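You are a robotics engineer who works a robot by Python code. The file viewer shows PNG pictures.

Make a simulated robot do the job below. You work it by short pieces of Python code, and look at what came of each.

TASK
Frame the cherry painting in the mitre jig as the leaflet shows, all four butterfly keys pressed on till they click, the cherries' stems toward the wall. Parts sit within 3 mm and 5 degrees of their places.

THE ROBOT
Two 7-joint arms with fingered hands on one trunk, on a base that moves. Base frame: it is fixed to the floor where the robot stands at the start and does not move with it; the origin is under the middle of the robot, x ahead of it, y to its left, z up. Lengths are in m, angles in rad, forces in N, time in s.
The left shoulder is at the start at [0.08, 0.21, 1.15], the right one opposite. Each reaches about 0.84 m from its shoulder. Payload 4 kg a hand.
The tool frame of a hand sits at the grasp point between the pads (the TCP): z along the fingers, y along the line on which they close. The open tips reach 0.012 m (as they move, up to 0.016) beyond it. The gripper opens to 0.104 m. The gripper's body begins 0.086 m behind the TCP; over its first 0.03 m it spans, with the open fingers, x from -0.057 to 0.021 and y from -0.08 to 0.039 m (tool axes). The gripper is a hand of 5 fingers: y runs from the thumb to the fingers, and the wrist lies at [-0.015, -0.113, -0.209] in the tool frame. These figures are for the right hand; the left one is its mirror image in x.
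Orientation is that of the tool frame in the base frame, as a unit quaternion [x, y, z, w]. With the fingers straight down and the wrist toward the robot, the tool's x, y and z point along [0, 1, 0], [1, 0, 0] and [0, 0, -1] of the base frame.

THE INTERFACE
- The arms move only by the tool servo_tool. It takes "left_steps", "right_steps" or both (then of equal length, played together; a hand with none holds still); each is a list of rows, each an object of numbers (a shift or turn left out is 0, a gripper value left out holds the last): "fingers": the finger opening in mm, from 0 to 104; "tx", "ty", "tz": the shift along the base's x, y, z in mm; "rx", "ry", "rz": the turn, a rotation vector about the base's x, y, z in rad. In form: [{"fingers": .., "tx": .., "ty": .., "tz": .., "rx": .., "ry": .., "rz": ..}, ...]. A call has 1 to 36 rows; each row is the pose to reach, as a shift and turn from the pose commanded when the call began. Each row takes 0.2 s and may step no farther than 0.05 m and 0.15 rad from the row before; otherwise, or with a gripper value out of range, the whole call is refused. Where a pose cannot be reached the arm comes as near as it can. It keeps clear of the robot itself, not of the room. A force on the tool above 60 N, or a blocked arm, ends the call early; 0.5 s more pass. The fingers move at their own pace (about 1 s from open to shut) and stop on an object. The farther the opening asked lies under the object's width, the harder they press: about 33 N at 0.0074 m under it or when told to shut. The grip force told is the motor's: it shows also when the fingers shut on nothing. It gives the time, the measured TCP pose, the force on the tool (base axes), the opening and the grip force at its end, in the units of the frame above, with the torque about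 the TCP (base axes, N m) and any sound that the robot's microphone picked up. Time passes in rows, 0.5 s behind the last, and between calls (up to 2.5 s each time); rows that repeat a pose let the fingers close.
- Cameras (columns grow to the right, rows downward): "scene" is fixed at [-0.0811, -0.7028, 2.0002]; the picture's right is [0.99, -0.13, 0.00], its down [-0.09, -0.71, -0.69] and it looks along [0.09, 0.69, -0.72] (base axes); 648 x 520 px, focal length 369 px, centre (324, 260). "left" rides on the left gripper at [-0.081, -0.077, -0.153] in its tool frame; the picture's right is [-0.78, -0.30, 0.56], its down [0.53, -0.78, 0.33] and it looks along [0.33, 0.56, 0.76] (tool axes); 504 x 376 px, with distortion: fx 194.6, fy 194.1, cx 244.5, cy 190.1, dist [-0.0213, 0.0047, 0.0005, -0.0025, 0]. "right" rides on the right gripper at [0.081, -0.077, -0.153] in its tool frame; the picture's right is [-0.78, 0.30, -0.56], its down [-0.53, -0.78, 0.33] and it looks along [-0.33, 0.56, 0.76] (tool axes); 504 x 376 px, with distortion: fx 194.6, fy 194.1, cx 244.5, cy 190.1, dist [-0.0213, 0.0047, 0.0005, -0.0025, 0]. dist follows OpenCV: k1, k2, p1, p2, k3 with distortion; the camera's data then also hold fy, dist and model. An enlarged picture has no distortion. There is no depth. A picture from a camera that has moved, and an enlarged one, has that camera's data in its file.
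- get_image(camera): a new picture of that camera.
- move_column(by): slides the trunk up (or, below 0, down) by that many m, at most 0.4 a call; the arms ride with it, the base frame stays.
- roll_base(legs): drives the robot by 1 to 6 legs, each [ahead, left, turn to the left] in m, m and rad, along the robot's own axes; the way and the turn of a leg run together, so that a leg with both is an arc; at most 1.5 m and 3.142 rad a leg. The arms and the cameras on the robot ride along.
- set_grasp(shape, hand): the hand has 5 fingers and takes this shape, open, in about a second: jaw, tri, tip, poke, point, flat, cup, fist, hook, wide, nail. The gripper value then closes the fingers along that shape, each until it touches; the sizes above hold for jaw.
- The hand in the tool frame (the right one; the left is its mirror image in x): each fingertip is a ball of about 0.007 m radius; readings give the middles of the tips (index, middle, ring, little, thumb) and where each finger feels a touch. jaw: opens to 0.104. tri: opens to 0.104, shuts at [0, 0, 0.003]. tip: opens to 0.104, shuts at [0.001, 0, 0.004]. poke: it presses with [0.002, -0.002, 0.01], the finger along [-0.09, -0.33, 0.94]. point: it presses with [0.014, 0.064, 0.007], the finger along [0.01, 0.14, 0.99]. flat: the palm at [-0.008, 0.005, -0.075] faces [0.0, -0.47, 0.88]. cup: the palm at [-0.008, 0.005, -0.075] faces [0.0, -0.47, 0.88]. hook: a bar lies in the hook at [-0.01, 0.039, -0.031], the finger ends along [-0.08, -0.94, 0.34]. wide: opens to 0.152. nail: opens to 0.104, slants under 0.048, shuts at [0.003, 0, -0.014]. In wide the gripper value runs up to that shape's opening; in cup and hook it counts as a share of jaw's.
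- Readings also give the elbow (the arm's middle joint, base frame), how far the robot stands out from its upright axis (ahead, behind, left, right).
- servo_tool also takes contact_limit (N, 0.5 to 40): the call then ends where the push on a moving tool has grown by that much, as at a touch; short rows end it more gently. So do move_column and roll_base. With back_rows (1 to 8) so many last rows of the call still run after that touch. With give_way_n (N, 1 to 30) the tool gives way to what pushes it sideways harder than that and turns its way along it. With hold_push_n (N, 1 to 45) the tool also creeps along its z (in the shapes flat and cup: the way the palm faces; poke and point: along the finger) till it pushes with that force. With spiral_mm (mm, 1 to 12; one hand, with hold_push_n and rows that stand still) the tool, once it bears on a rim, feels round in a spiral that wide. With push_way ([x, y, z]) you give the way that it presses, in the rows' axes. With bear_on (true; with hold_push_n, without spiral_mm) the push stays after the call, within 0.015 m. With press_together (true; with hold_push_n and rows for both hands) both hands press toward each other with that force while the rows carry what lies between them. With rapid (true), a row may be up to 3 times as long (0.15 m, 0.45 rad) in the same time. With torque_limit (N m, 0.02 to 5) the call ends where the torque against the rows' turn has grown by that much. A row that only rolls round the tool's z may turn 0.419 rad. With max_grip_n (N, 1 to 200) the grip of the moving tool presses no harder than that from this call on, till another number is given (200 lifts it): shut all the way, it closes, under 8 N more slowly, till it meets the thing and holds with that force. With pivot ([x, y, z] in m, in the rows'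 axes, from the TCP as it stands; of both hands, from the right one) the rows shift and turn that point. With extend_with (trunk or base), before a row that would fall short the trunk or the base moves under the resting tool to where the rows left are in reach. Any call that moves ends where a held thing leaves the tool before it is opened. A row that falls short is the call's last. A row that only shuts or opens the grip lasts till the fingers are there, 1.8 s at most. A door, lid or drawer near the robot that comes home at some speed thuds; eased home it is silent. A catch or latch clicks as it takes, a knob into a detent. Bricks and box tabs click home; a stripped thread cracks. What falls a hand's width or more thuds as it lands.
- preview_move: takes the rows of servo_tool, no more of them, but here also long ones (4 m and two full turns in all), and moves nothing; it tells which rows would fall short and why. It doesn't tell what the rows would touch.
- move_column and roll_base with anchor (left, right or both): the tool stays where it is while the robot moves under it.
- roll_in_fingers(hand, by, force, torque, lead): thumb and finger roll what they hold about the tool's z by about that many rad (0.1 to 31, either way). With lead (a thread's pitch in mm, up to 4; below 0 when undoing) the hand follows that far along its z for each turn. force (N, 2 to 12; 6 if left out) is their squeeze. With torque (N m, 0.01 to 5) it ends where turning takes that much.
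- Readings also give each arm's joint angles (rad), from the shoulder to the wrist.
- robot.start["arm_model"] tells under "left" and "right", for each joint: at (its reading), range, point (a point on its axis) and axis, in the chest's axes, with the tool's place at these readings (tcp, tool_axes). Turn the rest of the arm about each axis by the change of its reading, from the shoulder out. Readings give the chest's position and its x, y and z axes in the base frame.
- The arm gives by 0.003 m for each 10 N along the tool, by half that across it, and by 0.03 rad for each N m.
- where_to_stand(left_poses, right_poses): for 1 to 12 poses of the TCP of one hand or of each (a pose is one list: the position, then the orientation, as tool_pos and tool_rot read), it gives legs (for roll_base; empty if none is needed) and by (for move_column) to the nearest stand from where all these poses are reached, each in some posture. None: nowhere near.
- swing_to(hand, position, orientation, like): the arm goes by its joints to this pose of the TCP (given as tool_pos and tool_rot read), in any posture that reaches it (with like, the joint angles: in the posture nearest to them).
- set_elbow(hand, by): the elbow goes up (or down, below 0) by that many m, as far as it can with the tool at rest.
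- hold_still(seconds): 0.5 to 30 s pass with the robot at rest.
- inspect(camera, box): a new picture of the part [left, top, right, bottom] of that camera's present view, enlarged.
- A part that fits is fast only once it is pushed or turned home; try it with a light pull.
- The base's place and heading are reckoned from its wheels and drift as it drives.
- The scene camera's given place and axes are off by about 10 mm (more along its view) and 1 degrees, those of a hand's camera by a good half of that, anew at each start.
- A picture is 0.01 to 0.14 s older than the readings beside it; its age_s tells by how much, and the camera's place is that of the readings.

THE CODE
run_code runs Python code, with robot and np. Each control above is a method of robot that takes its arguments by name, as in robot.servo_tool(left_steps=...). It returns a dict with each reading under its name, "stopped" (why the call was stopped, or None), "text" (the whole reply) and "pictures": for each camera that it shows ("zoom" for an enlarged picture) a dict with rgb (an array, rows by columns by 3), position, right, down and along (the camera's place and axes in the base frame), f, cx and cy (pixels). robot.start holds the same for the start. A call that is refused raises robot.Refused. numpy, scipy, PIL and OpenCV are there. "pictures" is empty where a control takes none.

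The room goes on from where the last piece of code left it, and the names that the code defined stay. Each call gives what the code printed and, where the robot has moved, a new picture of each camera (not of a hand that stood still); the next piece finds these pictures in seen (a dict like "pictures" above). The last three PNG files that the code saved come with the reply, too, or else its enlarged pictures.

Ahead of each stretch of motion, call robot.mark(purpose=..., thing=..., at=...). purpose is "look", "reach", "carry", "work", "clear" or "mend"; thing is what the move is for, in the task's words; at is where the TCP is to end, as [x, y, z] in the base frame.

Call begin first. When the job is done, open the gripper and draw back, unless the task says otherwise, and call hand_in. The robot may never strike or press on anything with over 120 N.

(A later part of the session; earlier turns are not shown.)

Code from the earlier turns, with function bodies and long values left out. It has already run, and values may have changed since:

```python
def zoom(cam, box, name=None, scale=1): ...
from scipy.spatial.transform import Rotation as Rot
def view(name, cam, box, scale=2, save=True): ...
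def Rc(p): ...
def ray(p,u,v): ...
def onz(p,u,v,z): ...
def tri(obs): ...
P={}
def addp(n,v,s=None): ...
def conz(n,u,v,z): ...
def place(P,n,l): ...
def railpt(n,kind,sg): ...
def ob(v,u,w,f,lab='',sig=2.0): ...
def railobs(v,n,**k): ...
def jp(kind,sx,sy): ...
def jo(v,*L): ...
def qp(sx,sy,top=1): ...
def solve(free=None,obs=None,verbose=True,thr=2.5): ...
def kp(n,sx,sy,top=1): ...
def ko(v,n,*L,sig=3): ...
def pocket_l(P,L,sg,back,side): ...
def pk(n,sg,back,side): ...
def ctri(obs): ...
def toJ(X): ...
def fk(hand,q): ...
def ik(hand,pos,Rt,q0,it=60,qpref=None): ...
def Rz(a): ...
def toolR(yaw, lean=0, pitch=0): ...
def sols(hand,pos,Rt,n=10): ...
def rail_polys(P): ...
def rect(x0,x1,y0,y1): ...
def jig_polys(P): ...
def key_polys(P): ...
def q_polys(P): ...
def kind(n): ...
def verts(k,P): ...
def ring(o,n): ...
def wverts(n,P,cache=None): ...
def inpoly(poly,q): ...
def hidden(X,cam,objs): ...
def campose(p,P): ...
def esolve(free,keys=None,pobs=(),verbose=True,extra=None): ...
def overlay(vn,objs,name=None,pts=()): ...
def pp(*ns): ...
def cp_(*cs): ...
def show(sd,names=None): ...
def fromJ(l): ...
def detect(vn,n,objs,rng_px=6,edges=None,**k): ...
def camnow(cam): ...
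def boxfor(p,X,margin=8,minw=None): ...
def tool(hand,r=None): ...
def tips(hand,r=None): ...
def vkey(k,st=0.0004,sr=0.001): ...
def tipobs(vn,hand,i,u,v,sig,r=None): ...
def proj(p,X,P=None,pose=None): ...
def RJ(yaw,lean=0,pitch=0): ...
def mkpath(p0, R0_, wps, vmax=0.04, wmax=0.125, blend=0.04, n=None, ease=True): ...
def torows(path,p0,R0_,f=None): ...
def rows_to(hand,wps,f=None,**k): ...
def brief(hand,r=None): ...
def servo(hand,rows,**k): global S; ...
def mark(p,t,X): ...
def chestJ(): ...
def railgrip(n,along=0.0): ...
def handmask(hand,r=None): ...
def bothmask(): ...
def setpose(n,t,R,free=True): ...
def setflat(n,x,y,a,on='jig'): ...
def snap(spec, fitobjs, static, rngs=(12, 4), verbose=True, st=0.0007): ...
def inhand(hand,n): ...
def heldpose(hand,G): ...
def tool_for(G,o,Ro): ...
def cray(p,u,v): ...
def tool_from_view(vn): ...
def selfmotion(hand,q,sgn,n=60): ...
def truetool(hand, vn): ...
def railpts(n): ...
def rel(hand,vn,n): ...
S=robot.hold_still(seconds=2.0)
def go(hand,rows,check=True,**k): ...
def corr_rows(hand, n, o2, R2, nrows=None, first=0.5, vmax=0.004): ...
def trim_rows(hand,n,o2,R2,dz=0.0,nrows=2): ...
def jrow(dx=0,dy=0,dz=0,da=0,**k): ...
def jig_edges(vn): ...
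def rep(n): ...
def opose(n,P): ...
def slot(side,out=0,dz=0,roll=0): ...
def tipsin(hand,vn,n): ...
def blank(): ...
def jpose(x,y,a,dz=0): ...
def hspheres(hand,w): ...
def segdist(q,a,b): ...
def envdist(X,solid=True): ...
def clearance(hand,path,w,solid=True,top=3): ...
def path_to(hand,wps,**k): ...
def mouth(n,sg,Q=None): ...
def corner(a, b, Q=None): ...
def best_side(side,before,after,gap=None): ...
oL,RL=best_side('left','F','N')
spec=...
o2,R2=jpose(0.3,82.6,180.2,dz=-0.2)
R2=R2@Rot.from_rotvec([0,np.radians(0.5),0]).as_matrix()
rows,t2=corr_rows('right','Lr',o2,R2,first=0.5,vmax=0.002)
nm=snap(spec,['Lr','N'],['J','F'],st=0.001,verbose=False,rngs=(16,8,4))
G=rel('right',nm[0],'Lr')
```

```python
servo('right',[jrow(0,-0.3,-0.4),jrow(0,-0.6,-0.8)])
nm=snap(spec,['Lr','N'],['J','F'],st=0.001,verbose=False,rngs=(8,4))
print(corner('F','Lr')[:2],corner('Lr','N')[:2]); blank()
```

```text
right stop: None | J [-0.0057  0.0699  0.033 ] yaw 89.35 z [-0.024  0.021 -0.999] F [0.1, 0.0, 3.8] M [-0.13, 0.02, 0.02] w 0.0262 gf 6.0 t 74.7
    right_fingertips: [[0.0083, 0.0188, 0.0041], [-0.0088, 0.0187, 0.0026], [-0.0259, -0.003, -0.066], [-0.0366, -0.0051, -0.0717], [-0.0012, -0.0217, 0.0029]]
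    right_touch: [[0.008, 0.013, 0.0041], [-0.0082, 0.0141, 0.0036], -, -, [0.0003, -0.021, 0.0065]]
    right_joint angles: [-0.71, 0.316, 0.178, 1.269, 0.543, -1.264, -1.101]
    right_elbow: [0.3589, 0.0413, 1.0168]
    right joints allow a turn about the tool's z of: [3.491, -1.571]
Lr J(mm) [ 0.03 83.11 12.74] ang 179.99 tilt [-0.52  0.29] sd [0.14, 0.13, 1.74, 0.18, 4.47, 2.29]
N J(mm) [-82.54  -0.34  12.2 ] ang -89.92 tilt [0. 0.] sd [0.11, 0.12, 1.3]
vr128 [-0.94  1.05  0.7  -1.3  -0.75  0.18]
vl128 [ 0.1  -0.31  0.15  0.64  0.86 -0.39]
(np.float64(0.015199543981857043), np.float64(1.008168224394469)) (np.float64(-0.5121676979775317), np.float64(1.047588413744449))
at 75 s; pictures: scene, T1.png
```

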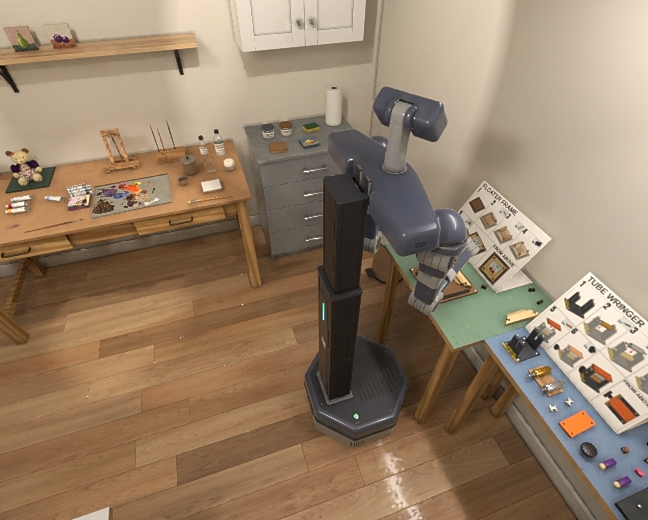

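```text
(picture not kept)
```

```python
servo('right',[jrow(0,-0.1,0.4),jrow(0,-0.2,0.7)])
nm=snap(spec,['Lr','N'],['J','F'],st=0.001,verbose=False,rngs=(8,4))
print(corner('F','Lr')[:2],corner('Lr','N')[:2]); blank()
```

```text
right stop: None | J [-0.0061  0.0694  0.033 ] yaw 89.35 z [-0.024  0.021 -0.999] F [-0.3, 1.5, 1.7] M [-0.06, 0.01, 0.01] w 0.0261 gf 5.9 t 75.2
    right_fingertips: [[0.0083, 0.0188, 0.0041], [-0.0088, 0.0187, 0.0026], [-0.0259, -0.003, -0.066], [-0.0366, -0.0051, -0.0717], [-0.0012, -0.0217, 0.0029]]
    right_touch: [[0.0078, 0.013, 0.0046], [-0.009, 0.0146, 0.003], -, -, [0.0001, -0.0176, 0.0057]]
    right_joint angles: [-0.71, 0.312, 0.178, 1.272, 0.543, -1.265, -1.101]
    right_elbow: [0.3599, 0.0402, 1.0167]
    right joints allow a turn about the tool's z of: [3.491, -1.571]
Lr J(mm) [-0.12 82.76 12.68] ang 179.98 tilt [-0.57  0.27] sd [0.15, 0.13, 1.72, 0.18, 4.4, 2.26]
N J(mm) [-82.46  -0.26  12.2 ] ang -89.92 tilt [0. 0.] sd [0.12, 0.13, 1.36]
vr129 [-0.82  1.05  0.7  -1.2  -0.69  0.61]
vl129 [ 0.32 -0.15  0.07  0.26  1.04 -0.56]
(np.float64(-0.3426945795720859), np.float64(0.8390801275530211)) (np.float64(-0.339582780410455), np.float64(0.5873601681733922))
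at 75 s; pictures: scene, T1.png
```

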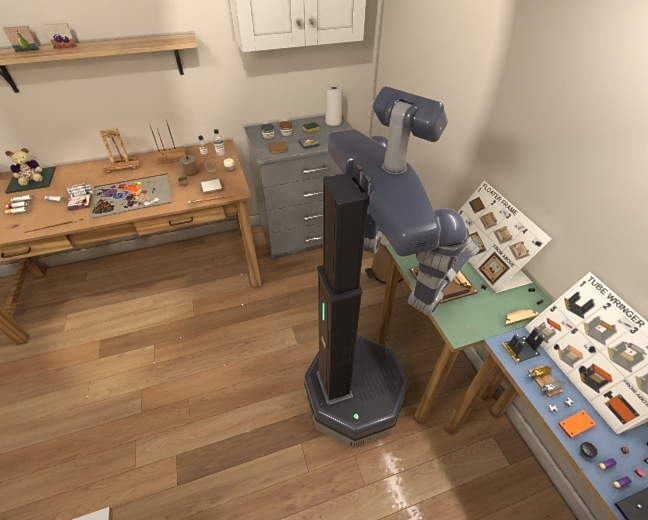

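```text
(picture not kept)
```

```python
t,R=tool('right')
mark('clear','third frame rail',t+[0,0,0.03])
servo('right',[jrow(0.4,0.1,0.4),jrow(0.4,0.1,0.7),jrow(0.4,0.1,0.7,fingers=34)])
gB,aB=railgrip('B',-0.008); gB=gB+Rz(P['J_a'])@[0,0.0005,0]; RB=RJ(aB+90,0,-1.5); t,R=tool('right')
pth=path_to('right',[(t+[0,0,0.035],R),(fromJ((0.10,-0.22,0.065)),RB),(gB+[0,0,0.05],RB),(gB+[0,0,0.034],RB)],blend=0.015,vmax=0.03); print(len(pth),clearance('right',pth,34),clearance('right',[(gB+[0,0,0.02],RB)],34))
mark('reach','fourth frame rail',gB+[0,0,0.02])
r=go('right',torows(pth,t,R))
setflat('Lr',P['Lr_x'],P['Lr_y'],P['Lr_a']); setflat('B2',P['B_x'],P['B_y'],P['B_a'],'table')
specB=[('right',[160,135,310,280]),('right',[100,0,350,190]),('left',railpts('B2')),('left',[235,20,405,160]),('scene',wverts('J',P))]
nm=snap(specB,['B2','N','F','Lr'],['J','K1'],st=0.001,rngs=(8,4))
print(corner('F','Lr')[:2],corner('Lr','N')[:2])
print(tipsin('right',nm[0],'B2')); overlay(nm[0],['B2','J'],'T1'); overlay(nm[3],['F','N','Lr','J'],'T2')
```

```text
right stop: None | J [-0.0059  0.0695  0.0329] yaw 89.35 z [-0.026  0.019 -0.999] F [0.8, 0.6, 1.7] M [-0.02, 0.02, 0.01] w 0.0325 gf 0.1 t 76.7
    right_fingertips: [[0.0088, 0.0227, 0.0034], [-0.0084, 0.0233, 0.0045], [-0.0259, -0.003, -0.066], [-0.0366, -0.0051, -0.0717], [-0.0005, -0.0267, 0.0022]]
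    right_touch: [-, -, -, -, [0.0029, -0.0289, 0.0121]]
    right_joint angles: [-0.71, 0.316, 0.178, 1.269, 0.541, -1.267, -1.1]
    right_elbow: [0.3581, 0.0393, 1.0164]
    right joints allow a turn about the tool's z of: [3.491, -1.571]
18 [(9.8, 'leaf2', 'tIP', 17), (34.3, 'post2', 'tbase', 17), (76.2, 'post1', 'cam', 17)] [(4.2, 'leaf2', 'tIP', 0), (26.8, 'post2', 'tbase', 0), (62.8, 'post1', 'cam', 0)]
right stop: None | J [ 0.1772 -0.2666  0.0335] yaw 88.78 z [-0.002  0.022 -1.   ] F [-0.3, 0.7, 1.4] M [0.01, 0.02, 0.0] w 0.0336 gf 0.2 t 81.3
    right_fingertips: [[0.0094, 0.0238, 0.0039], [-0.0093, 0.0242, 0.004], [-0.025, -0.0067, -0.0551], [-0.0357, -0.0091, -0.0619], [-0.0002, -0.0242, 0.0027]]
    right_joint angles: [0.175, 0.853, 0.332, 0.492, 0.374, -1.566, -1.965]
    right_elbow: [0.531, -0.0033, 1.0957]
    right joints allow a turn about the tool's z of: [3.665, -0.175]
edges {'R130a:B2': (10, 0.1), 'R130b:N': (2, 0.1), 'R130b:F': (11, 0.3), 'R130b:Lr': (5, 0.5), 'R130b:J': (5, 0.4), 'R130b:K1': (5, 0.3), 'L130c:B2': (15, 0.2), 'L130c:F': (1, 0.0), 'L130c:J': (4, 0.2), 'L130d:B2': (4, 0.3), 'L130d:N': (15, 0.2), 'L130d:F': (12, 0.3), 'L130d:Lr': (13, 0.4), 'L130d:J': (14, 0.3), 'L130d:K1': (6, 0.3), 'S130e:N': (13, 0.4), 'S130e:F': (1, 1.0), 'S130e:Lr': (4, 0.2), 'S130e:J': (7, 0.9), 'S130e:K1': (1, 2.1)}
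B2 J(mm) [ 185.04 -282.87    0.  ] ang -1.07 tilt [0. 0.] sd [0.29, 0.29, 1.85]
N J(mm) [-82.64  -0.33  12.2 ] ang -89.93 tilt [0. 0.] sd [0.11, 0.16, 1.68]
F J(mm) [82.25 -0.42 12.2 ] ang 89.64 tilt [0. 0.] sd [0.21, 0.23, 2.52]
Lr J(mm) [-0.07 82.65 12.2 ] ang 179.63 tilt [0. 0.] sd [0.24, 0.17, 2.58]
vl130 [-0.05 -0.36  0.15  0.77  0.58 -0.35]
vr130 [-0.83 -0.66  0.19  1.28  3.25 -0.08]
(np.float64(-0.2224812557416994), np.float64(0.7356344112011834)) (np.float64(-0.5909134972312953), np.float64(1.1026714689412094))
[[-0.0165  0.0378  0.0317]
 [ 0.0022  0.0381  0.0316]
 [-0.007  -0.0103  0.0319]]
at 81 s; pictures: scene, right, T1.png, T2.png
```

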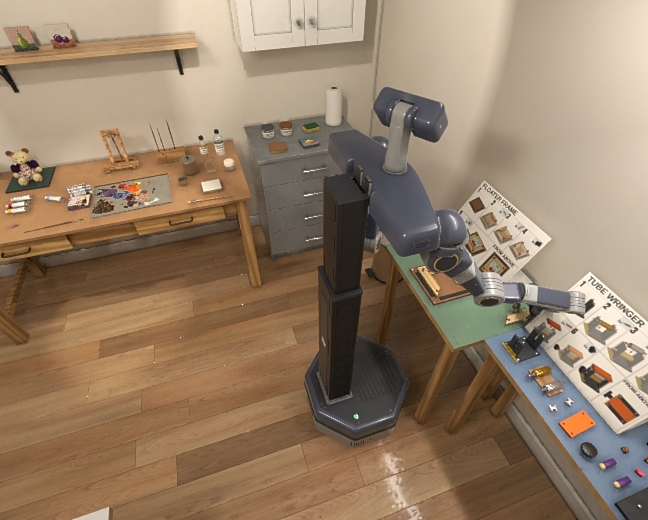

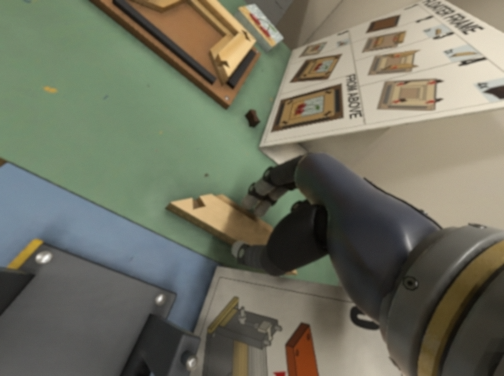

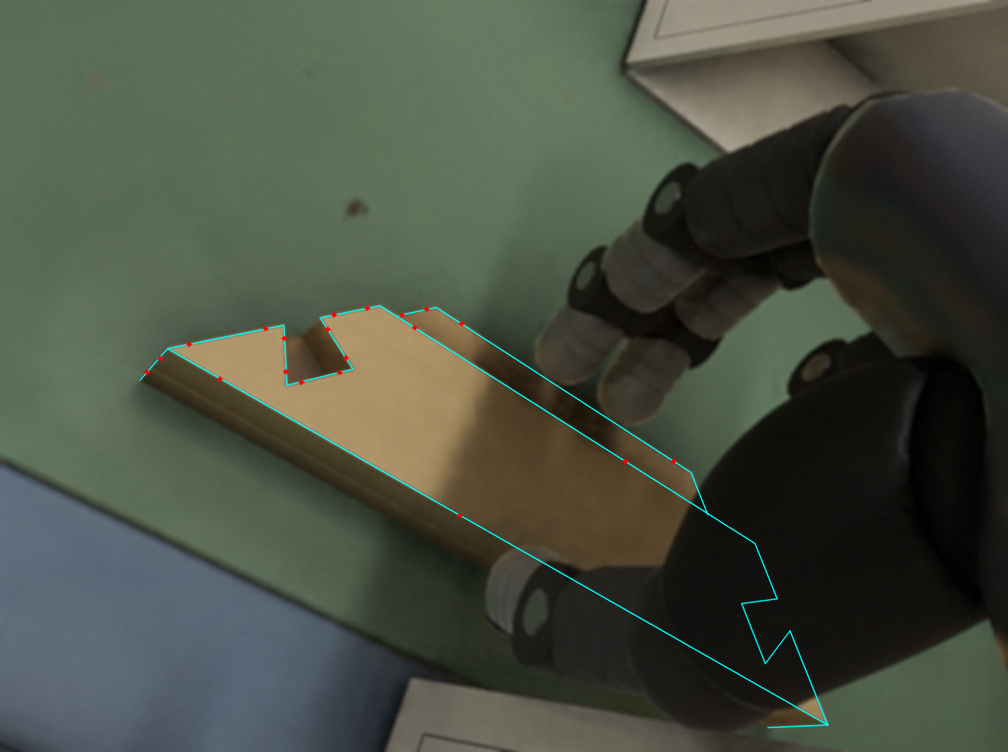

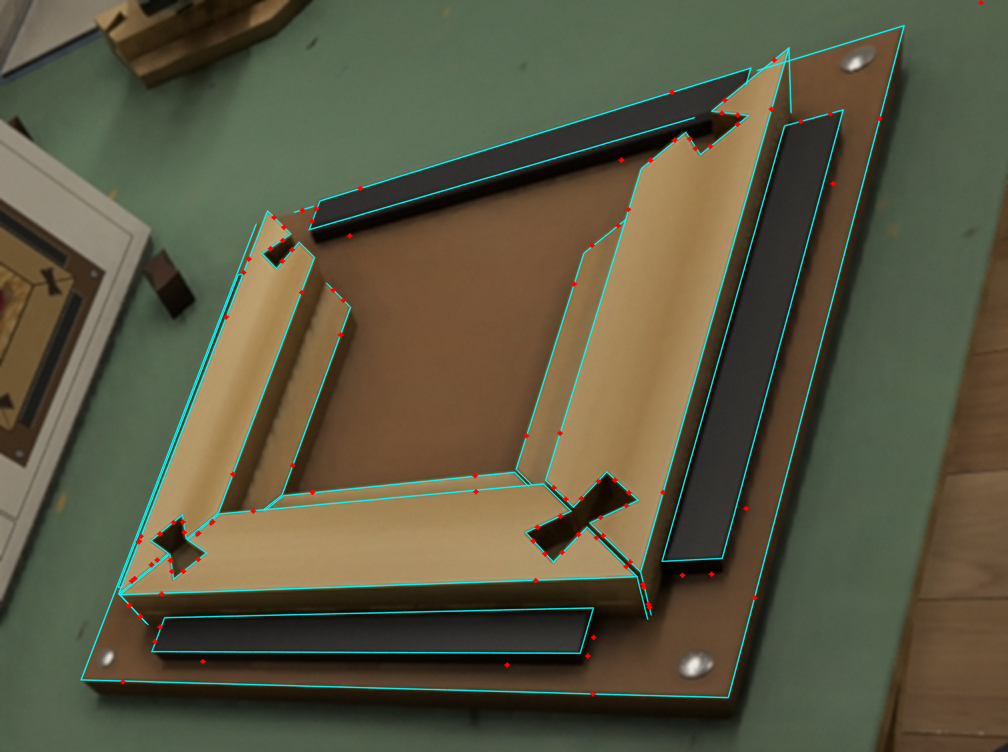

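```python
rows=[jrow(0,0.7,-2),jrow(0,1.2,-6),jrow(0,1.2,-10.5),jrow(0,1.2,-13.5),jrow(0,1.2,-15.2)]
servo('right',rows,contact_limit=4)
nm=snap(specB[:4],['B2'],['J','K1','N','F','Lr'],st=0.001,rngs=(8,4),verbose=False)
print(tipsin('right',nm[0],'B2')); blank()
```

```text
right stop: None | J [ 0.1777 -0.2655  0.0198] yaw 88.90 z [-0.002  0.022 -1.   ] F [0.1, 0.0, 1.5] M [0.03, 0.02, 0.02] w 0.0336 gf 0.0 t 82.5
    right_fingertips: [[0.0094, 0.0238, 0.0039], [-0.0093, 0.0242, 0.004], [-0.025, -0.0067, -0.0551], [-0.0357, -0.0091, -0.0619], [-0.0002, -0.0242, 0.0027]]
    right_touch: [[0.0124, 0.0247, 0.012], [-0.0128, 0.0216, 0.0128], -, -, -]
    right_joint angles: [0.185, 0.866, 0.33, 0.417, 0.374, -1.513, -1.991]
    right_elbow: [0.5308, -0.0107, 1.0981]
    right joints allow a turn about the tool's z of: [3.665, -0.175]
B2 J(mm) [ 185.02 -282.93    0.  ] ang -1.02 tilt [0. 0.] sd [0.27, 0.27, 1.85]
vr131 [-0.47  0.4   0.16 -0.54  1.75  0.41]
vl131 [ 0.   -0.32  0.07  0.73  0.63 -0.39]
[[-0.0172  0.0398  0.0167]
 [ 0.0015  0.0402  0.0165]
 [-0.0077 -0.0082  0.0167]]
at 83 s; pictures: scene, right, T1.png
```

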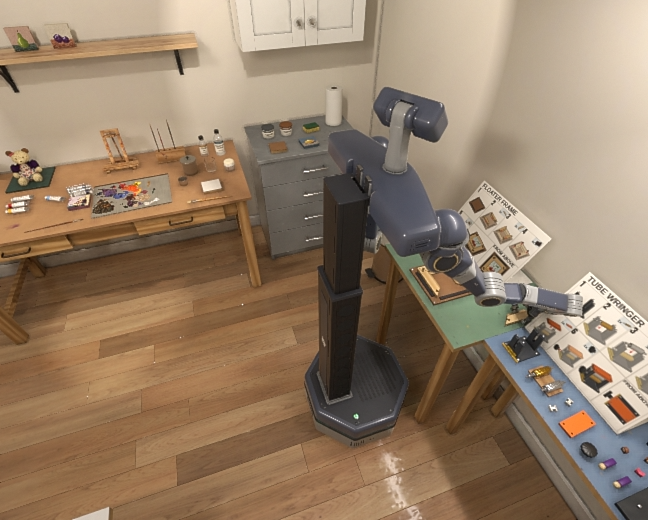

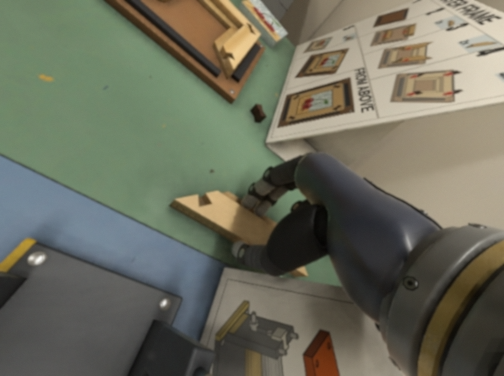

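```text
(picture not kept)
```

```python
servo('right',[dict(tz=0.4),dict(tz=0.4,fingers=0)],max_grip_n=6)
if S['right_grip_width']<0.030:
    G=inhand('right','B2'); tp,Rp=tool_for(G,*slot('right',dz=0.02))
    mark('carry','fourth frame rail to the right side of the jig',tp)
    servo('right',[dict(tz=1),dict(tz=3),dict(tz=6),dict(tz=8)])
    setpose('Rr',*heldpose('right',G))
    nm=snap(specB[:4],['Rr'],['J','K1','N','F','Lr'],st=0.001,rngs=(12,4),verbose=False)
    print(tipsin('right',nm[0],'Rr')); G=rel('right',nm[0],'Rr'); overlay(nm[0],['Rr'],'T1')
    oR,RR=best_side('right','N','F')
```

```text
right stop: None | J [ 0.1792 -0.2662  0.019 ] yaw 88.78 z [-0.003  0.025 -1.   ] F [-1.3, 0.2, 1.3] M [0.07, 0.02, 0.03] w 0.025 gf 6.1 t 83.7
    right_fingertips: [[0.0088, 0.0204, 0.0048], [-0.009, 0.0194, 0.0036], [-0.0249, -0.0066, -0.0573], [-0.0361, -0.0076, -0.0646], [0.0007, -0.0206, 0.0026]]
    right_touch: [[0.0089, 0.0165, 0.0061], [-0.01, 0.0152, 0.0062], -, -, [0.0001, -0.0167, 0.0027]]
    right_joint angles: [0.188, 0.871, 0.33, 0.407, 0.372, -1.51, -1.993]
    right_elbow: [0.5326, -0.0101, 1.0997]
    right joints allow a turn about the tool's z of: [3.665, -0.175]
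right stop: None | J [ 0.178  -0.2658  0.0271] yaw 88.78 z [-0.003  0.023 -1.   ] F [0.3, 0.4, -0.4] M [-0.01, -0.01, 0.03] w 0.0245 gf 6.1 t 85.0
    right_fingertips: [[0.0088, 0.0188, 0.0037], [-0.0086, 0.0188, 0.0041], [-0.0251, -0.0059, -0.0641], [-0.0372, -0.0057, -0.0707], [0.0001, -0.0224, 0.003]]
    right_touch: [[0.0086, 0.0154, 0.0051], [-0.0092, 0.0142, 0.0043], -, -, [-0.0004, -0.0161, 0.0028]]
    right_joint angles: [0.176, 0.855, 0.33, 0.464, 0.375, -1.543, -1.974]
    right_elbow: [0.5305, -0.0087, 1.0968]
    right joints allow a turn about the tool's z of: [3.665, -0.175]
Rr J(mm) [ 185.04 -283.12    7.4 ] ang -0.80 tilt [-0.26  0.03] sd [0.33, 0.31, 2.17, 0.28, 5.01, 1.69]
vr132 [-0.27  0.13 -0.18 -0.25  1.69 -2.32]
vl132 [-0.24 -0.4  -0.06  0.74  0.08 -0.15]
[[-0.0163  0.0345  0.0175]
 [ 0.0011  0.0344  0.0171]
 [-0.0078 -0.0067  0.0171]]
right target [ -0.36 -82.57  12.2 ] 0.0 shears,gaps [ 0.04 -0.04  0.09  0.09]
at 85 s; pictures: scene, right, T1.png
```

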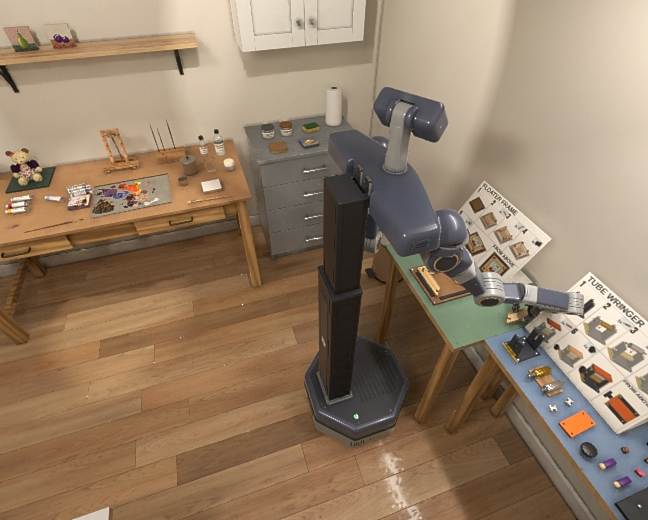

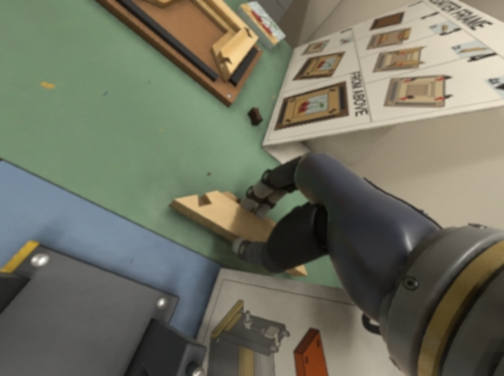

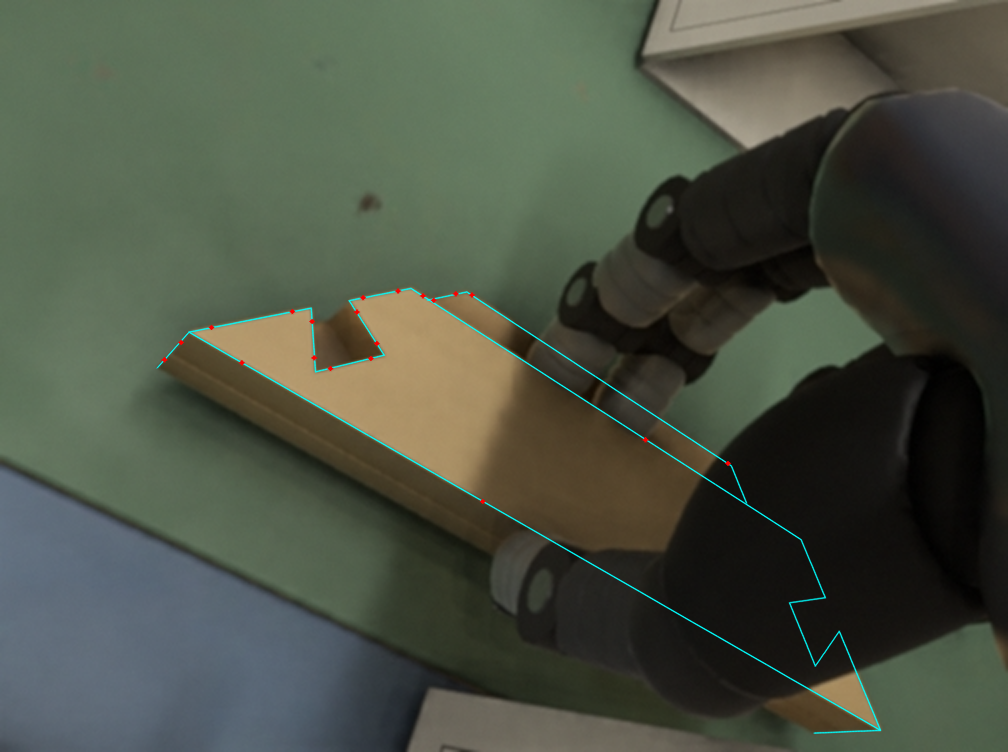

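```python
RRr=RR@Rot.from_rotvec([np.radians(-1.0),0,0]).as_matrix()
tp,Rp=tool_for(G,oR-RR[:,1]*0.006+[0,0,0.0095],RRr); t,R=tool('right')
pth=path_to('right',[(fromJ((0.15,-0.255,0.046)),R),(fromJ((-0.005,-0.125,0.047)),Rp),(tp,Rp)],blend=0.02,vmax=0.02,wmax=0.1); print(len(pth),clearance('right',pth,28))
for p_,R_ in pth:
    X=(verts('rail',P)@(R_@G[1]).T+p_+R_@G[0]-fromJ((0,0,0)))@Rz(P['J_a']); print(toJ(p_).round(3),round(X[:,2].min(),3),end=' | ')
mark('carry','fourth frame rail to the right side of the jig',tp)
r=go('right',torows(pth,t,R))
if r:
    setpose('Rr',*heldpose('right',G))
    spec=[('right',[140,135,300,280]),('right',[120,40,350,220]),('left',railpts('Rr')),('left',[235,20,405,160])]
    nm=snap(spec,['Rr','N','F','Lr'],['J','K1'],st=0.001)
    print(tipsin('right',nm[0],'Rr')); G=rel('right',nm[0],'Rr'); oR,RR=best_side('right','N','F'); print(corner('F','Lr')[:2],corner('Lr','N')[:2])
    overlay(nm[1],['F','N','J','Lr','Rr'],'T1'); overlay(nm[2],['F','N','J','Lr','Rr'],'T2')
```

```text
17 [(15.0, 'leaf2', 'tIP', 0), (32.5, 'post2', 'tbase', 0), (72.4, 'post1', 'cam', 0)]
[ 0.173 -0.264  0.03 ] 0.009 | [ 0.16  -0.259  0.039] 0.018 | [ 0.145 -0.25   0.044] 0.024 | [ 0.131 -0.239  0.046] 0.025 | [ 0.116 -0.227  0.046] 0.025 | [ 0.102 -0.215  0.046] 0.025 | [ 0.088 -0.203  0.046] 0.025 | [ 0.073 -0.191  0.046] 0.025 | [ 0.059 -0.178  0.047] 0.026 | [ 0.044 -0.166  0.047] 0.026 | [ 0.03  -0.154  0.047] 0.026 | [ 0.015 -0.142  0.047] 0.026 | [ 0.003 -0.129  0.047] 0.026 | [-0.005 -0.113  0.046] 0.025 | [-0.007 -0.095  0.044] 0.023 | [-0.008 -0.078  0.043] 0.021 | [-0.008 -0.073  0.042] 0.021 | right stop: None | J [-0.0104 -0.0734  0.0419] yaw 89.82 z [-0.003  0.014 -1.   ] F [0.5, -0.4, -0.2] M [0.04, -0.02, 0.01] w 0.0245 gf 6.1 t 89.5
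    right_fingertips: [[0.0088, 0.0188, 0.0037], [-0.0086, 0.0188, 0.0041], [-0.0259, -0.0045, -0.0651], [-0.0377, -0.0046, -0.0706], [0.0001, -0.0224, 0.003]]
    right_touch: [[0.0087, 0.0133, 0.004], [-0.0092, 0.014, 0.0034], -, -, [0.0003, -0.0161, 0.0034]]
    right_joint angles: [-0.391, 0.112, 0.209, 1.534, 0.627, -1.517, -1.377]
    right_elbow: [0.3239, -0.0079, 1.01]
    right joints allow a turn about the tool's z of: [2.967, -2.618]
edges {'R133a:Rr': (9, 0.2), 'R133a:N': (10, 0.3), 'R133a:F': (2, 0.1), 'R133a:Lr': (3, 0.5), 'R133a:J': (4, 1.5), 'R133b:Rr': (8, 0.2), 'R133b:N': (16, 0.3), 'R133b:F': (2, 0.2), 'R133b:Lr': (7, 0.4), 'R133b:J': (4, 0.4), 'L133c:Rr': (17, 0.3), 'L133c:N': (10, 0.5), 'L133c:F': (9, 0.1), 'L133c:J': (4, 0.7), 'L133d:Rr': (14, 0.2), 'L133d:N': (15, 0.3), 'L133d:F': (12, 0.2), 'L133d:Lr': (14, 0.3), 'L133d:J': (11, 0.9), 'L133d:K1': (6, 0.4)}
Rr J(mm) [ -1.38 -90.35  22.31] ang 0.05 tilt [-0.62  0.08] sd [0.13, 0.16, 1.76, 0.15, 4.19, 1.63]
N J(mm) [-82.48  -0.6   12.2 ] ang -89.95 tilt [0. 0.] sd [0.11, 0.15, 1.25]
F J(mm) [82.49 -0.58 12.2 ] ang 89.52 tilt [0. 0.] sd [0.22, 0.24, 2.73]
Lr J(mm) [ 0.31 82.53 12.2 ] ang 179.62 tilt [0. 0.] sd [0.23, 0.18, 2.52]
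vl133 [-0.18 -0.21  0.22  0.5   0.02 -0.35]
vr133 [-0.2  -0.34  0.93 -0.27 -0.42  0.17]
[[-0.0163  0.0344  0.0176]
 [ 0.0011  0.0344  0.0172]
 [-0.0078 -0.0068  0.0173]]
right target [ -0.21 -82.78  12.2 ] 0.07 shears,gaps [ 0.07 -0.07  0.08  0.08]
(np.float64(-0.230279499065237), np.float64(0.7334415374654555)) (np.float64(-0.5925066660752454), np.float64(1.3554124667217062))
at 89 s; pictures: scene, right, T1.png, T2.png
```

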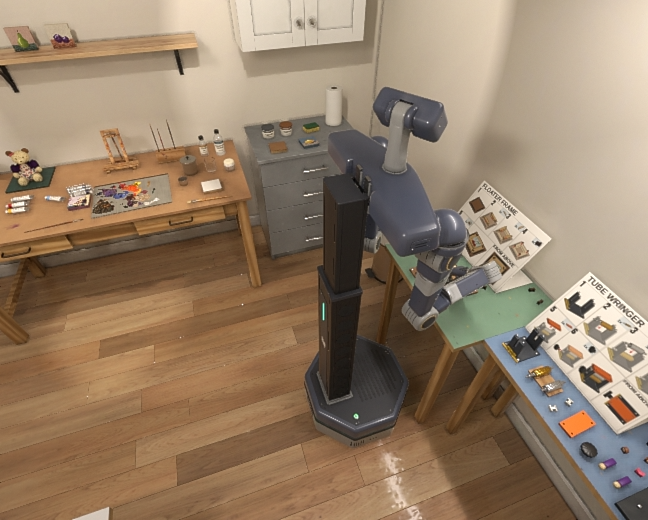

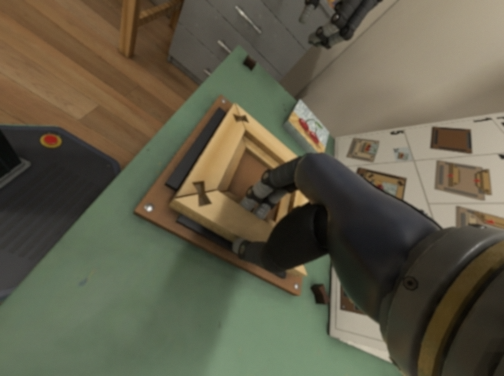

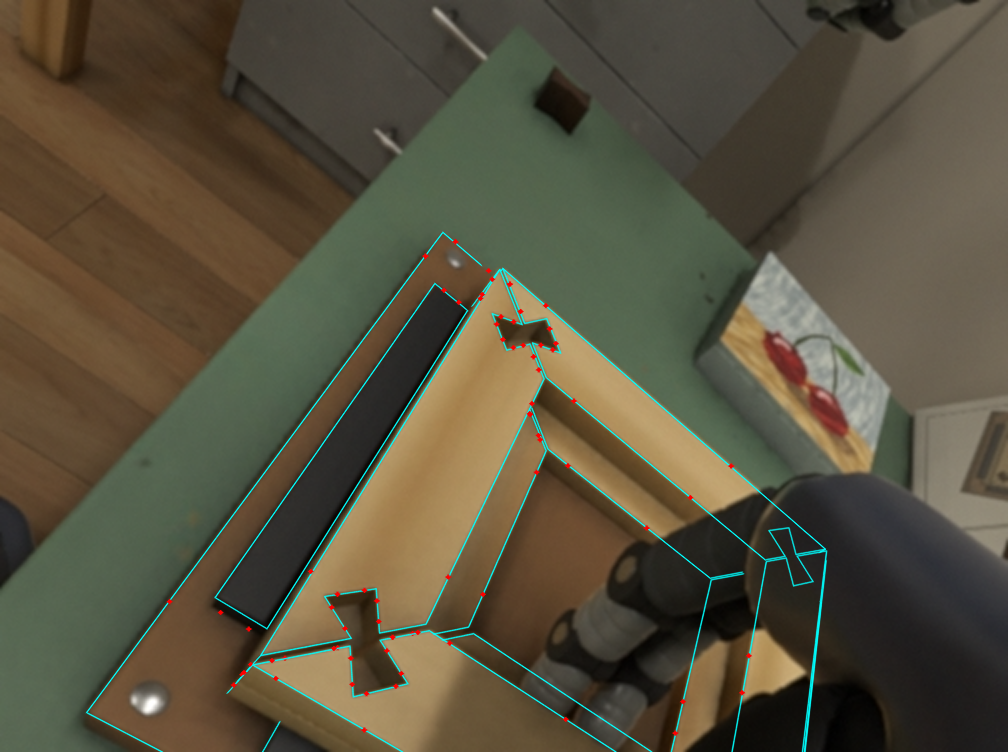

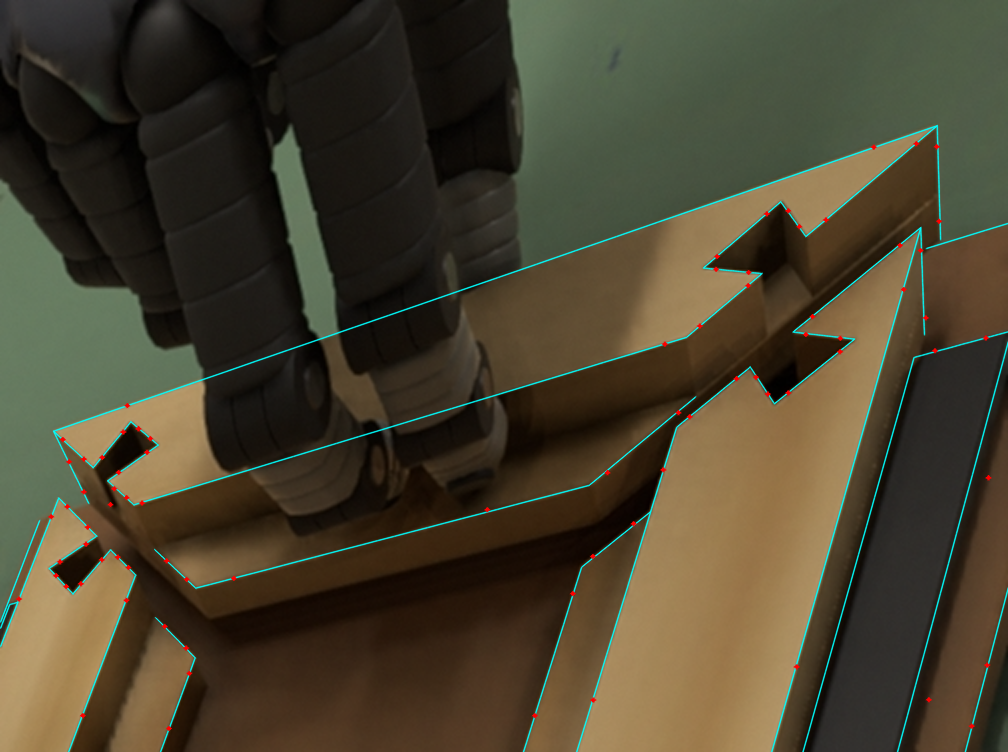

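```python
rows=[jrow(0.5,1.5,-1.5),jrow(1.0,3.2,-3.0),jrow(1.2,4.8,-3.4),jrow(1.2,6.0,-3.6),jrow(1.2,7.0,-3.9)]
servo('right',rows,contact_limit=5)
setpose('Rr',*heldpose('right',G))
nm=snap(spec,['Rr','N','F'],['J','K1','Lr'],st=0.001,verbose=False); G=rel('right',nm[0],'Rr')
print(corner('N','Rr')[:2],corner('Rr','F')[:2]); overlay(nm[2],['F','N','J','Lr','Rr'],'T2')
```

```text
right stop: None | J [-0.007  -0.0669  0.0376] yaw 89.82 z [-0.003  0.014 -1.   ] F [1.0, -0.4, -0.6] M [-0.01, 0.0, 0.02] w 0.0245 gf 6.3 t 90.9
    right_fingertips: [[0.0088, 0.0188, 0.0037], [-0.0086, 0.0188, 0.0041], [-0.0259, -0.0045, -0.0651], [-0.0377, -0.0046, -0.0706], [0.0001, -0.0224, 0.003]]
    right_touch: [[0.0096, 0.0139, 0.0047], [-0.0083, 0.0142, 0.0041], -, -, [0.0003, -0.0162, 0.0034]]
    right_joint angles: [-0.401, 0.122, 0.201, 1.51, 0.623, -1.494, -1.372]
    right_elbow: [0.3278, -0.0051, 1.0065]
    right joints allow a turn about the tool's z of: [4.363, -2.618]
Rr J(mm) [  1.27 -83.7   18.19] ang -0.05 tilt [-0.56 -0.22] sd [0.13, 0.15, 1.77, 0.15, 4.07, 1.7]
N J(mm) [-82.42  -0.57  12.2 ] ang -89.94 tilt [0. 0.] sd [0.11, 0.13, 1.22]
F J(mm) [82.71 -0.36 12.2 ] ang 89.63 tilt [0. 0.] sd [0.21, 0.27, 2.87]
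vl134 [-0.11 -0.23  0.28  0.38  0.31 -0.18]
vr134 [ 1.48 -0.2   1.25 -0.31 -0.59  0.58]
(np.float64(-0.4582941526670616), np.float64(1.5321327668146048)) (np.float64(-1.6214087298972268), np.float64(0.046006386270691806))
at 91 s; pictures: scene, right, T2.png
```

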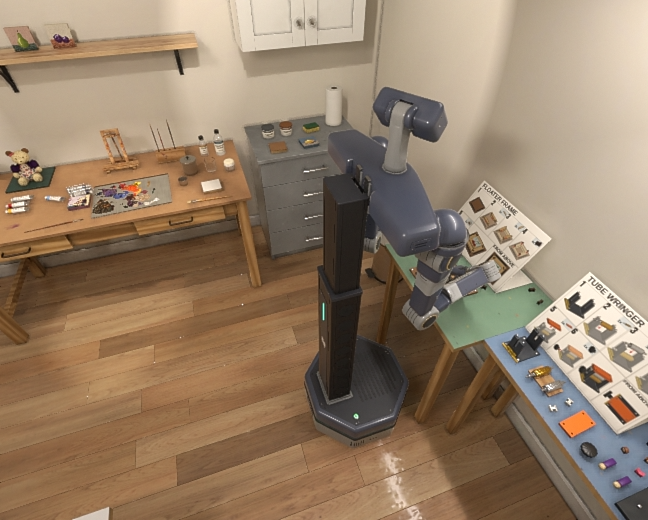

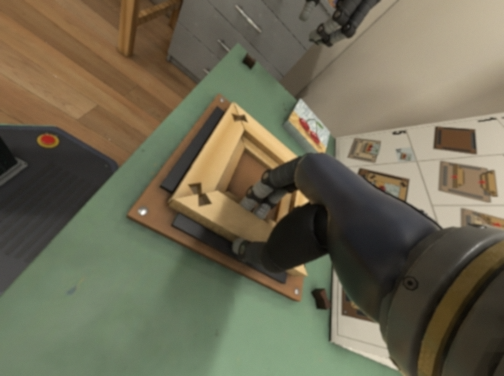

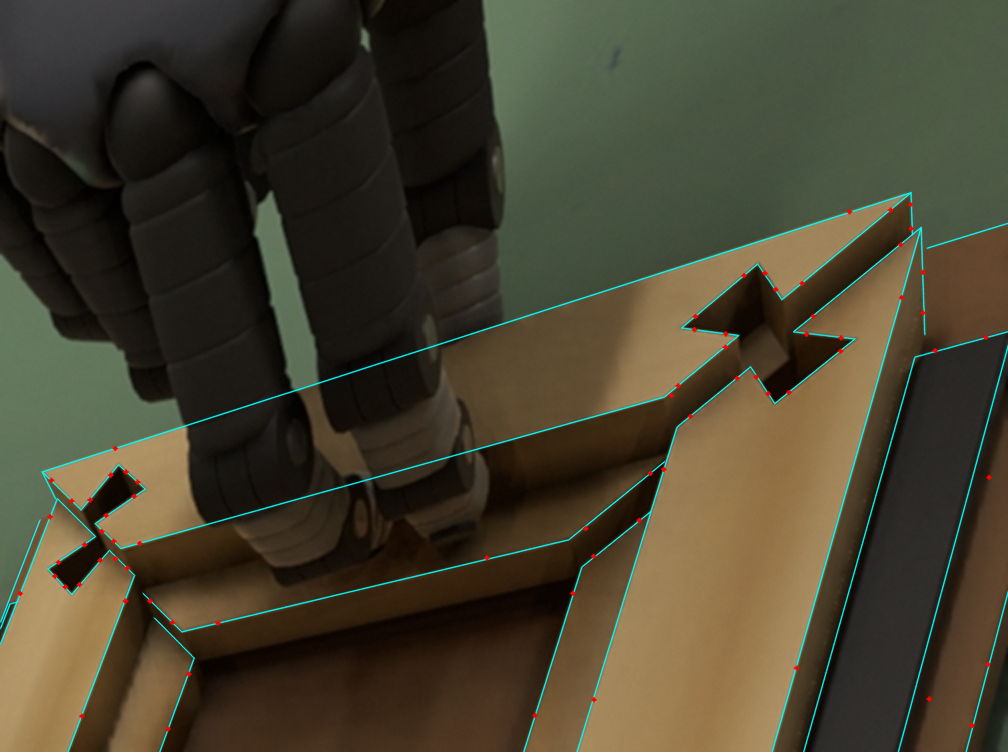

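```python
rows=[jrow(-0.6,0.6,-0.5),jrow(-1.0,0.9,-2.0),jrow(-1.0,0.9,-3.8),jrow(-1.0,0.9,-5.2)]
servo('right',rows,contact_limit=5)
setpose('Rr',*heldpose('right',G))
nm=snap(spec,['Rr','N','F','Lr'],['J','K1'],st=0.001,verbose=False); G=rel('right',nm[0],'Rr')
def corners(): print('shear,gap',{k:tuple(round(float(x),2) for x in corner(*k)[:2]) for k in (('N','Rr'),('Rr','F'),('F','Lr'),('Lr','N'))})
corners(); overlay(nm[2],['F','N','J','Lr','Rr'],'T2')
```

```text
right stop: None | J [-0.0085 -0.0651  0.0322] yaw 89.82 z [-0.003  0.014 -1.   ] F [-0.2, 0.2, -0.8] M [-0.04, 0.02, 0.07] w 0.0241 gf 5.9 t 92.0
    right_fingertips: [[0.0088, 0.0188, 0.0037], [-0.0086, 0.0188, 0.0041], [-0.0259, -0.0045, -0.0651], [-0.0377, -0.0046, -0.0706], [0.001, -0.0222, 0.0027]]
    right_touch: [[0.0091, 0.0145, 0.005], [-0.0087, 0.0139, 0.004], -, -, [0.0005, -0.0154, 0.0031]]
    right_joint angles: [-0.403, 0.119, 0.199, 1.497, 0.627, -1.478, -1.379]
    right_elbow: [0.3266, -0.0085, 1.0092]
    right joints allow a turn about the tool's z of: [4.363, -2.443]
Rr J(mm) [ -0.08 -82.59  12.87] ang 0.12 tilt [-0.38  0.08] sd [0.14, 0.17, 1.95, 0.16, 4.34, 1.8]
N J(mm) [-82.53  -0.51  12.2 ] ang -90.00 tilt [0. 0.] sd [0.12, 0.16, 1.32]
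F J(mm) [82.74 -0.25 12.2 ] ang 89.76 tilt [0. 0.] sd [0.23, 0.26, 2.75]
Lr J(mm) [ 0.38 82.46 12.2 ] ang 179.63 tilt [0. 0.] sd [0.25, 0.18, 2.54]
vl135 [-0.17 -0.4   0.1   0.89 -0.31 -0.24]
vr135 [ 0.13  0.11 -1.38 -0.56  0.4   1.66]
shear,gap {('N', 'Rr'): (-0.26, 0.13), ('Rr', 'F'): (0.28, 0.26), ('F', 'Lr'): (-0.37, 0.44), ('Lr', 'N'): (-0.43, 1.29)}
at 92 s; pictures: scene, right, T2.png
```

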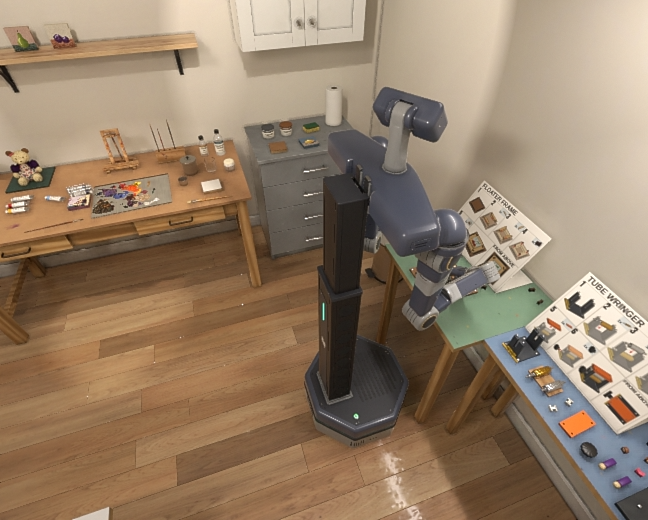

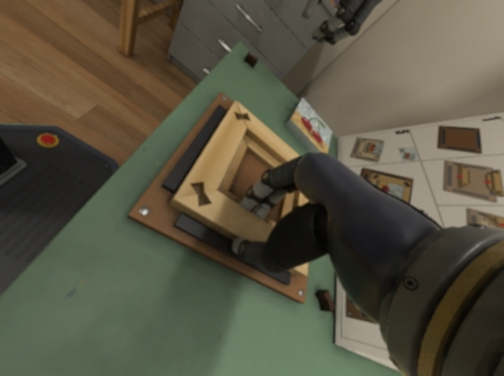

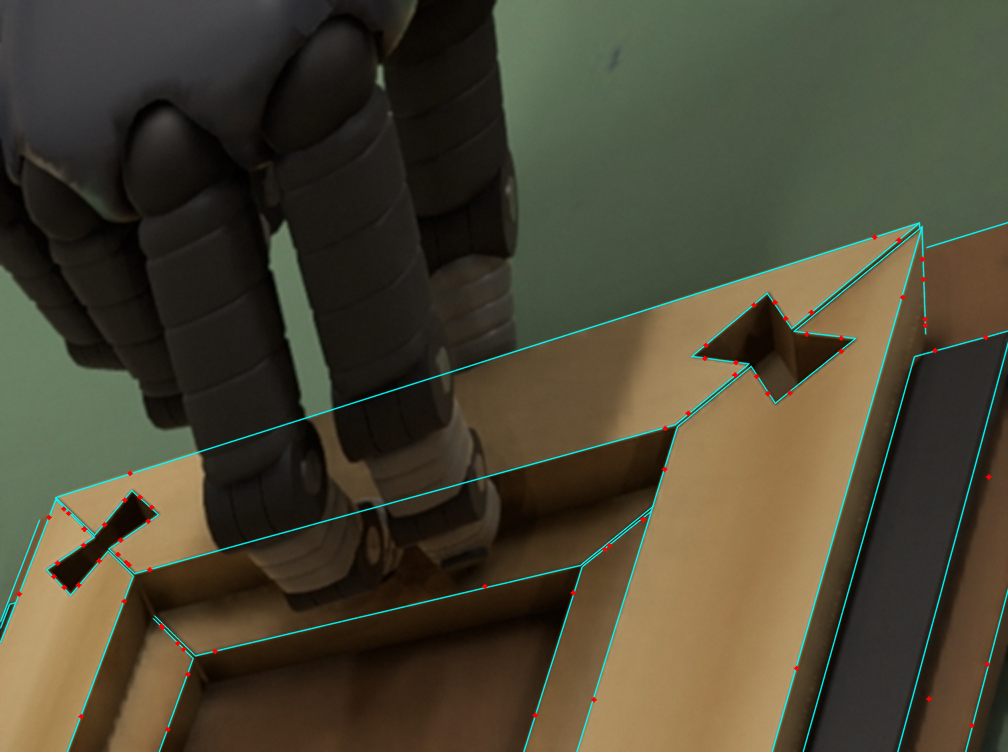

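```python
def lowest(hand,t,R,w):
    n,c,r=hspheres(hand,w); z=(c@R.T+t)[:,2]-P['zt']-r; i=[k for k in range(len(n)) if n[k] not in('index','middle','thumb')]; k=min(i,key=lambda k:z[k]); return n[k],round(z[k]*1000,1)
for K in ('K1','K2','K3'):
    o,Ro=opose(K,P); a=np.degrees(P[K+'_a']-P['J_a']); print(K,toJ(o),round(a,1))
    for hand in ('right','left'):
        for nme,yaw,w in (('across',a+90,20),('across',a-90,20),('along',a,29),('along',a+180,29)):
            res=[]
            for lean in range(-50,51,10):
                for pitch in (0,):
                    R=RJ(yaw,lean,pitch); t=o+[0,0,0.012]-R@[0,0,0.0035]
                    c=clearance(hand,[(t,R)],w,top=1)[0]
                    if c[0]>-6: res.append((lean,c[0],c[1],c[2]))
            if res: print('  ',hand,nme,round(yaw),res)
```

```text
K1 [ 0.1446 -0.0887  0.    ] -47.8
   right across 42 [(-50, 5.2, 'leaf1', 'mDIP'), (-40, 3.9, 'leaf1', 'mDIP'), (-30, 2.4, 'leaf1', 'mDIP'), (-20, 0.8, 'leaf1', 'mDIP'), (-10, -1.0, 'leaf1', 'mDIP'), (0, -2.9, 'leaf1', 'mDIP')]
   right across -138 [(10, 3.8, 'leaf1', 'cam'), (20, 8.2, 'leaf1', 'thumb'), (30, 8.2, 'leaf1', 'thumb'), (40, 8.2, 'leaf1', 'thumb'), (50, 8.2, 'leaf1', 'thumb')]
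   right along -48 [(-20, -5.8, 'leaf1', 'iPIP'), (-10, -3.0, 'leaf1', 'iDIP'), (0, -0.4, 'leaf1', 'iDIP'), (10, 2.1, 'leaf1', 'iDIP'), (20, 3.4, 'leaf1', 'index'), (30, 4.4, 'leaf1', 'index'), (40, 5.5, 'leaf1', 'index'), (50, 5.2, 'leaf1', 'mDIP')]
   right along 132 [(-50, 6.6, 'leaf1', 'thumb'), (-40, 6.6, 'leaf1', 'thumb'), (-30, 6.6, 'leaf1', 'thumb'), (-20, 6.6, 'leaf1', 'thumb'), (-10, 6.5, 'leaf1', 'thumb'), (0, 3.4, 'leaf1', 'wrist')]
   left across 42 [(-50, 5.0, 'leaf1', 'mDIP'), (-40, 6.1, 'leaf1', 'mDIP'), (-30, 6.5, 'leaf1', 'index'), (-20, 5.5, 'leaf1', 'index'), (-10, 3.6, 'leaf1', 'iDIP'), (0, 1.2, 'leaf1', 'iDIP'), (10, -1.3, 'leaf1', 'iDIP'), (20, -5.2, 'leaf1', 'iPIP')]
   left across -138 [(10, 8.1, 'leaf1', 'thumb'), (20, 8.2, 'leaf1', 'thumb'), (30, 8.2, 'leaf1', 'thumb'), (40, 8.2, 'leaf1', 'thumb'), (50, 8.2, 'leaf1', 'thumb')]
   left along -48 [(0, -4.1, 'leaf1', 'mDIP'), (10, -2.1, 'leaf1', 'mDIP'), (20, -0.2, 'leaf1', 'mDIP'), (30, 1.6, 'leaf1', 'mDIP'), (40, 3.3, 'leaf1', 'mDIP'), (50, 4.7, 'leaf1', 'mDIP')]
   left along 132 [(-50, 6.6, 'leaf1', 'thumb'), (-40, 6.6, 'leaf1', 'thumb'), (-30, 6.6, 'leaf1', 'thumb'), (-20, 6.6, 'leaf1', 'thumb'), (-10, 5.6, 'leaf1', 'cam')]
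K2 [ 0.327  -0.1657  0.    ] -11.2
   right along -11 [(10, -4.4, 'leaf1', 'cam'), (20, 4.4, 'leaf1', 'cam'), (30, 12.8, 'wall', 'mPIP'), (40, -0.6, 'leaf2', 'flange')]
   left along -11 [(20, 4.6, 'leaf1', 'lDIP')]
K3 [ 0.3136 -0.2299  0.    ] 13.0
   right across -77 [(40, 9.5, 'leaf1', 'cam'), (50, 18.4, 'leaf2', 'mPIP')]
   right along 13 [(-30, 7.7, 'leaf1', 'cam'), (-20, 16.8, 'leaf1', 'cam'), (-10, 20.8, 'wall', 'mPIP'), (0, 4.8, 'leaf2', 'flange')]
   left across -77 [(30, 3.7, 'leaf1', 'flange'), (40, 15.6, 'leaf1', 'flange'), (50, 21.0, 'leaf2', 'mPIP')]
   left along 13 [(-20, 7.7, 'leaf1', 'palm2'), (-10, 5.7, 'leaf2', 'cam')]
at 92 s; pictures: none, as the robot has not moved
```

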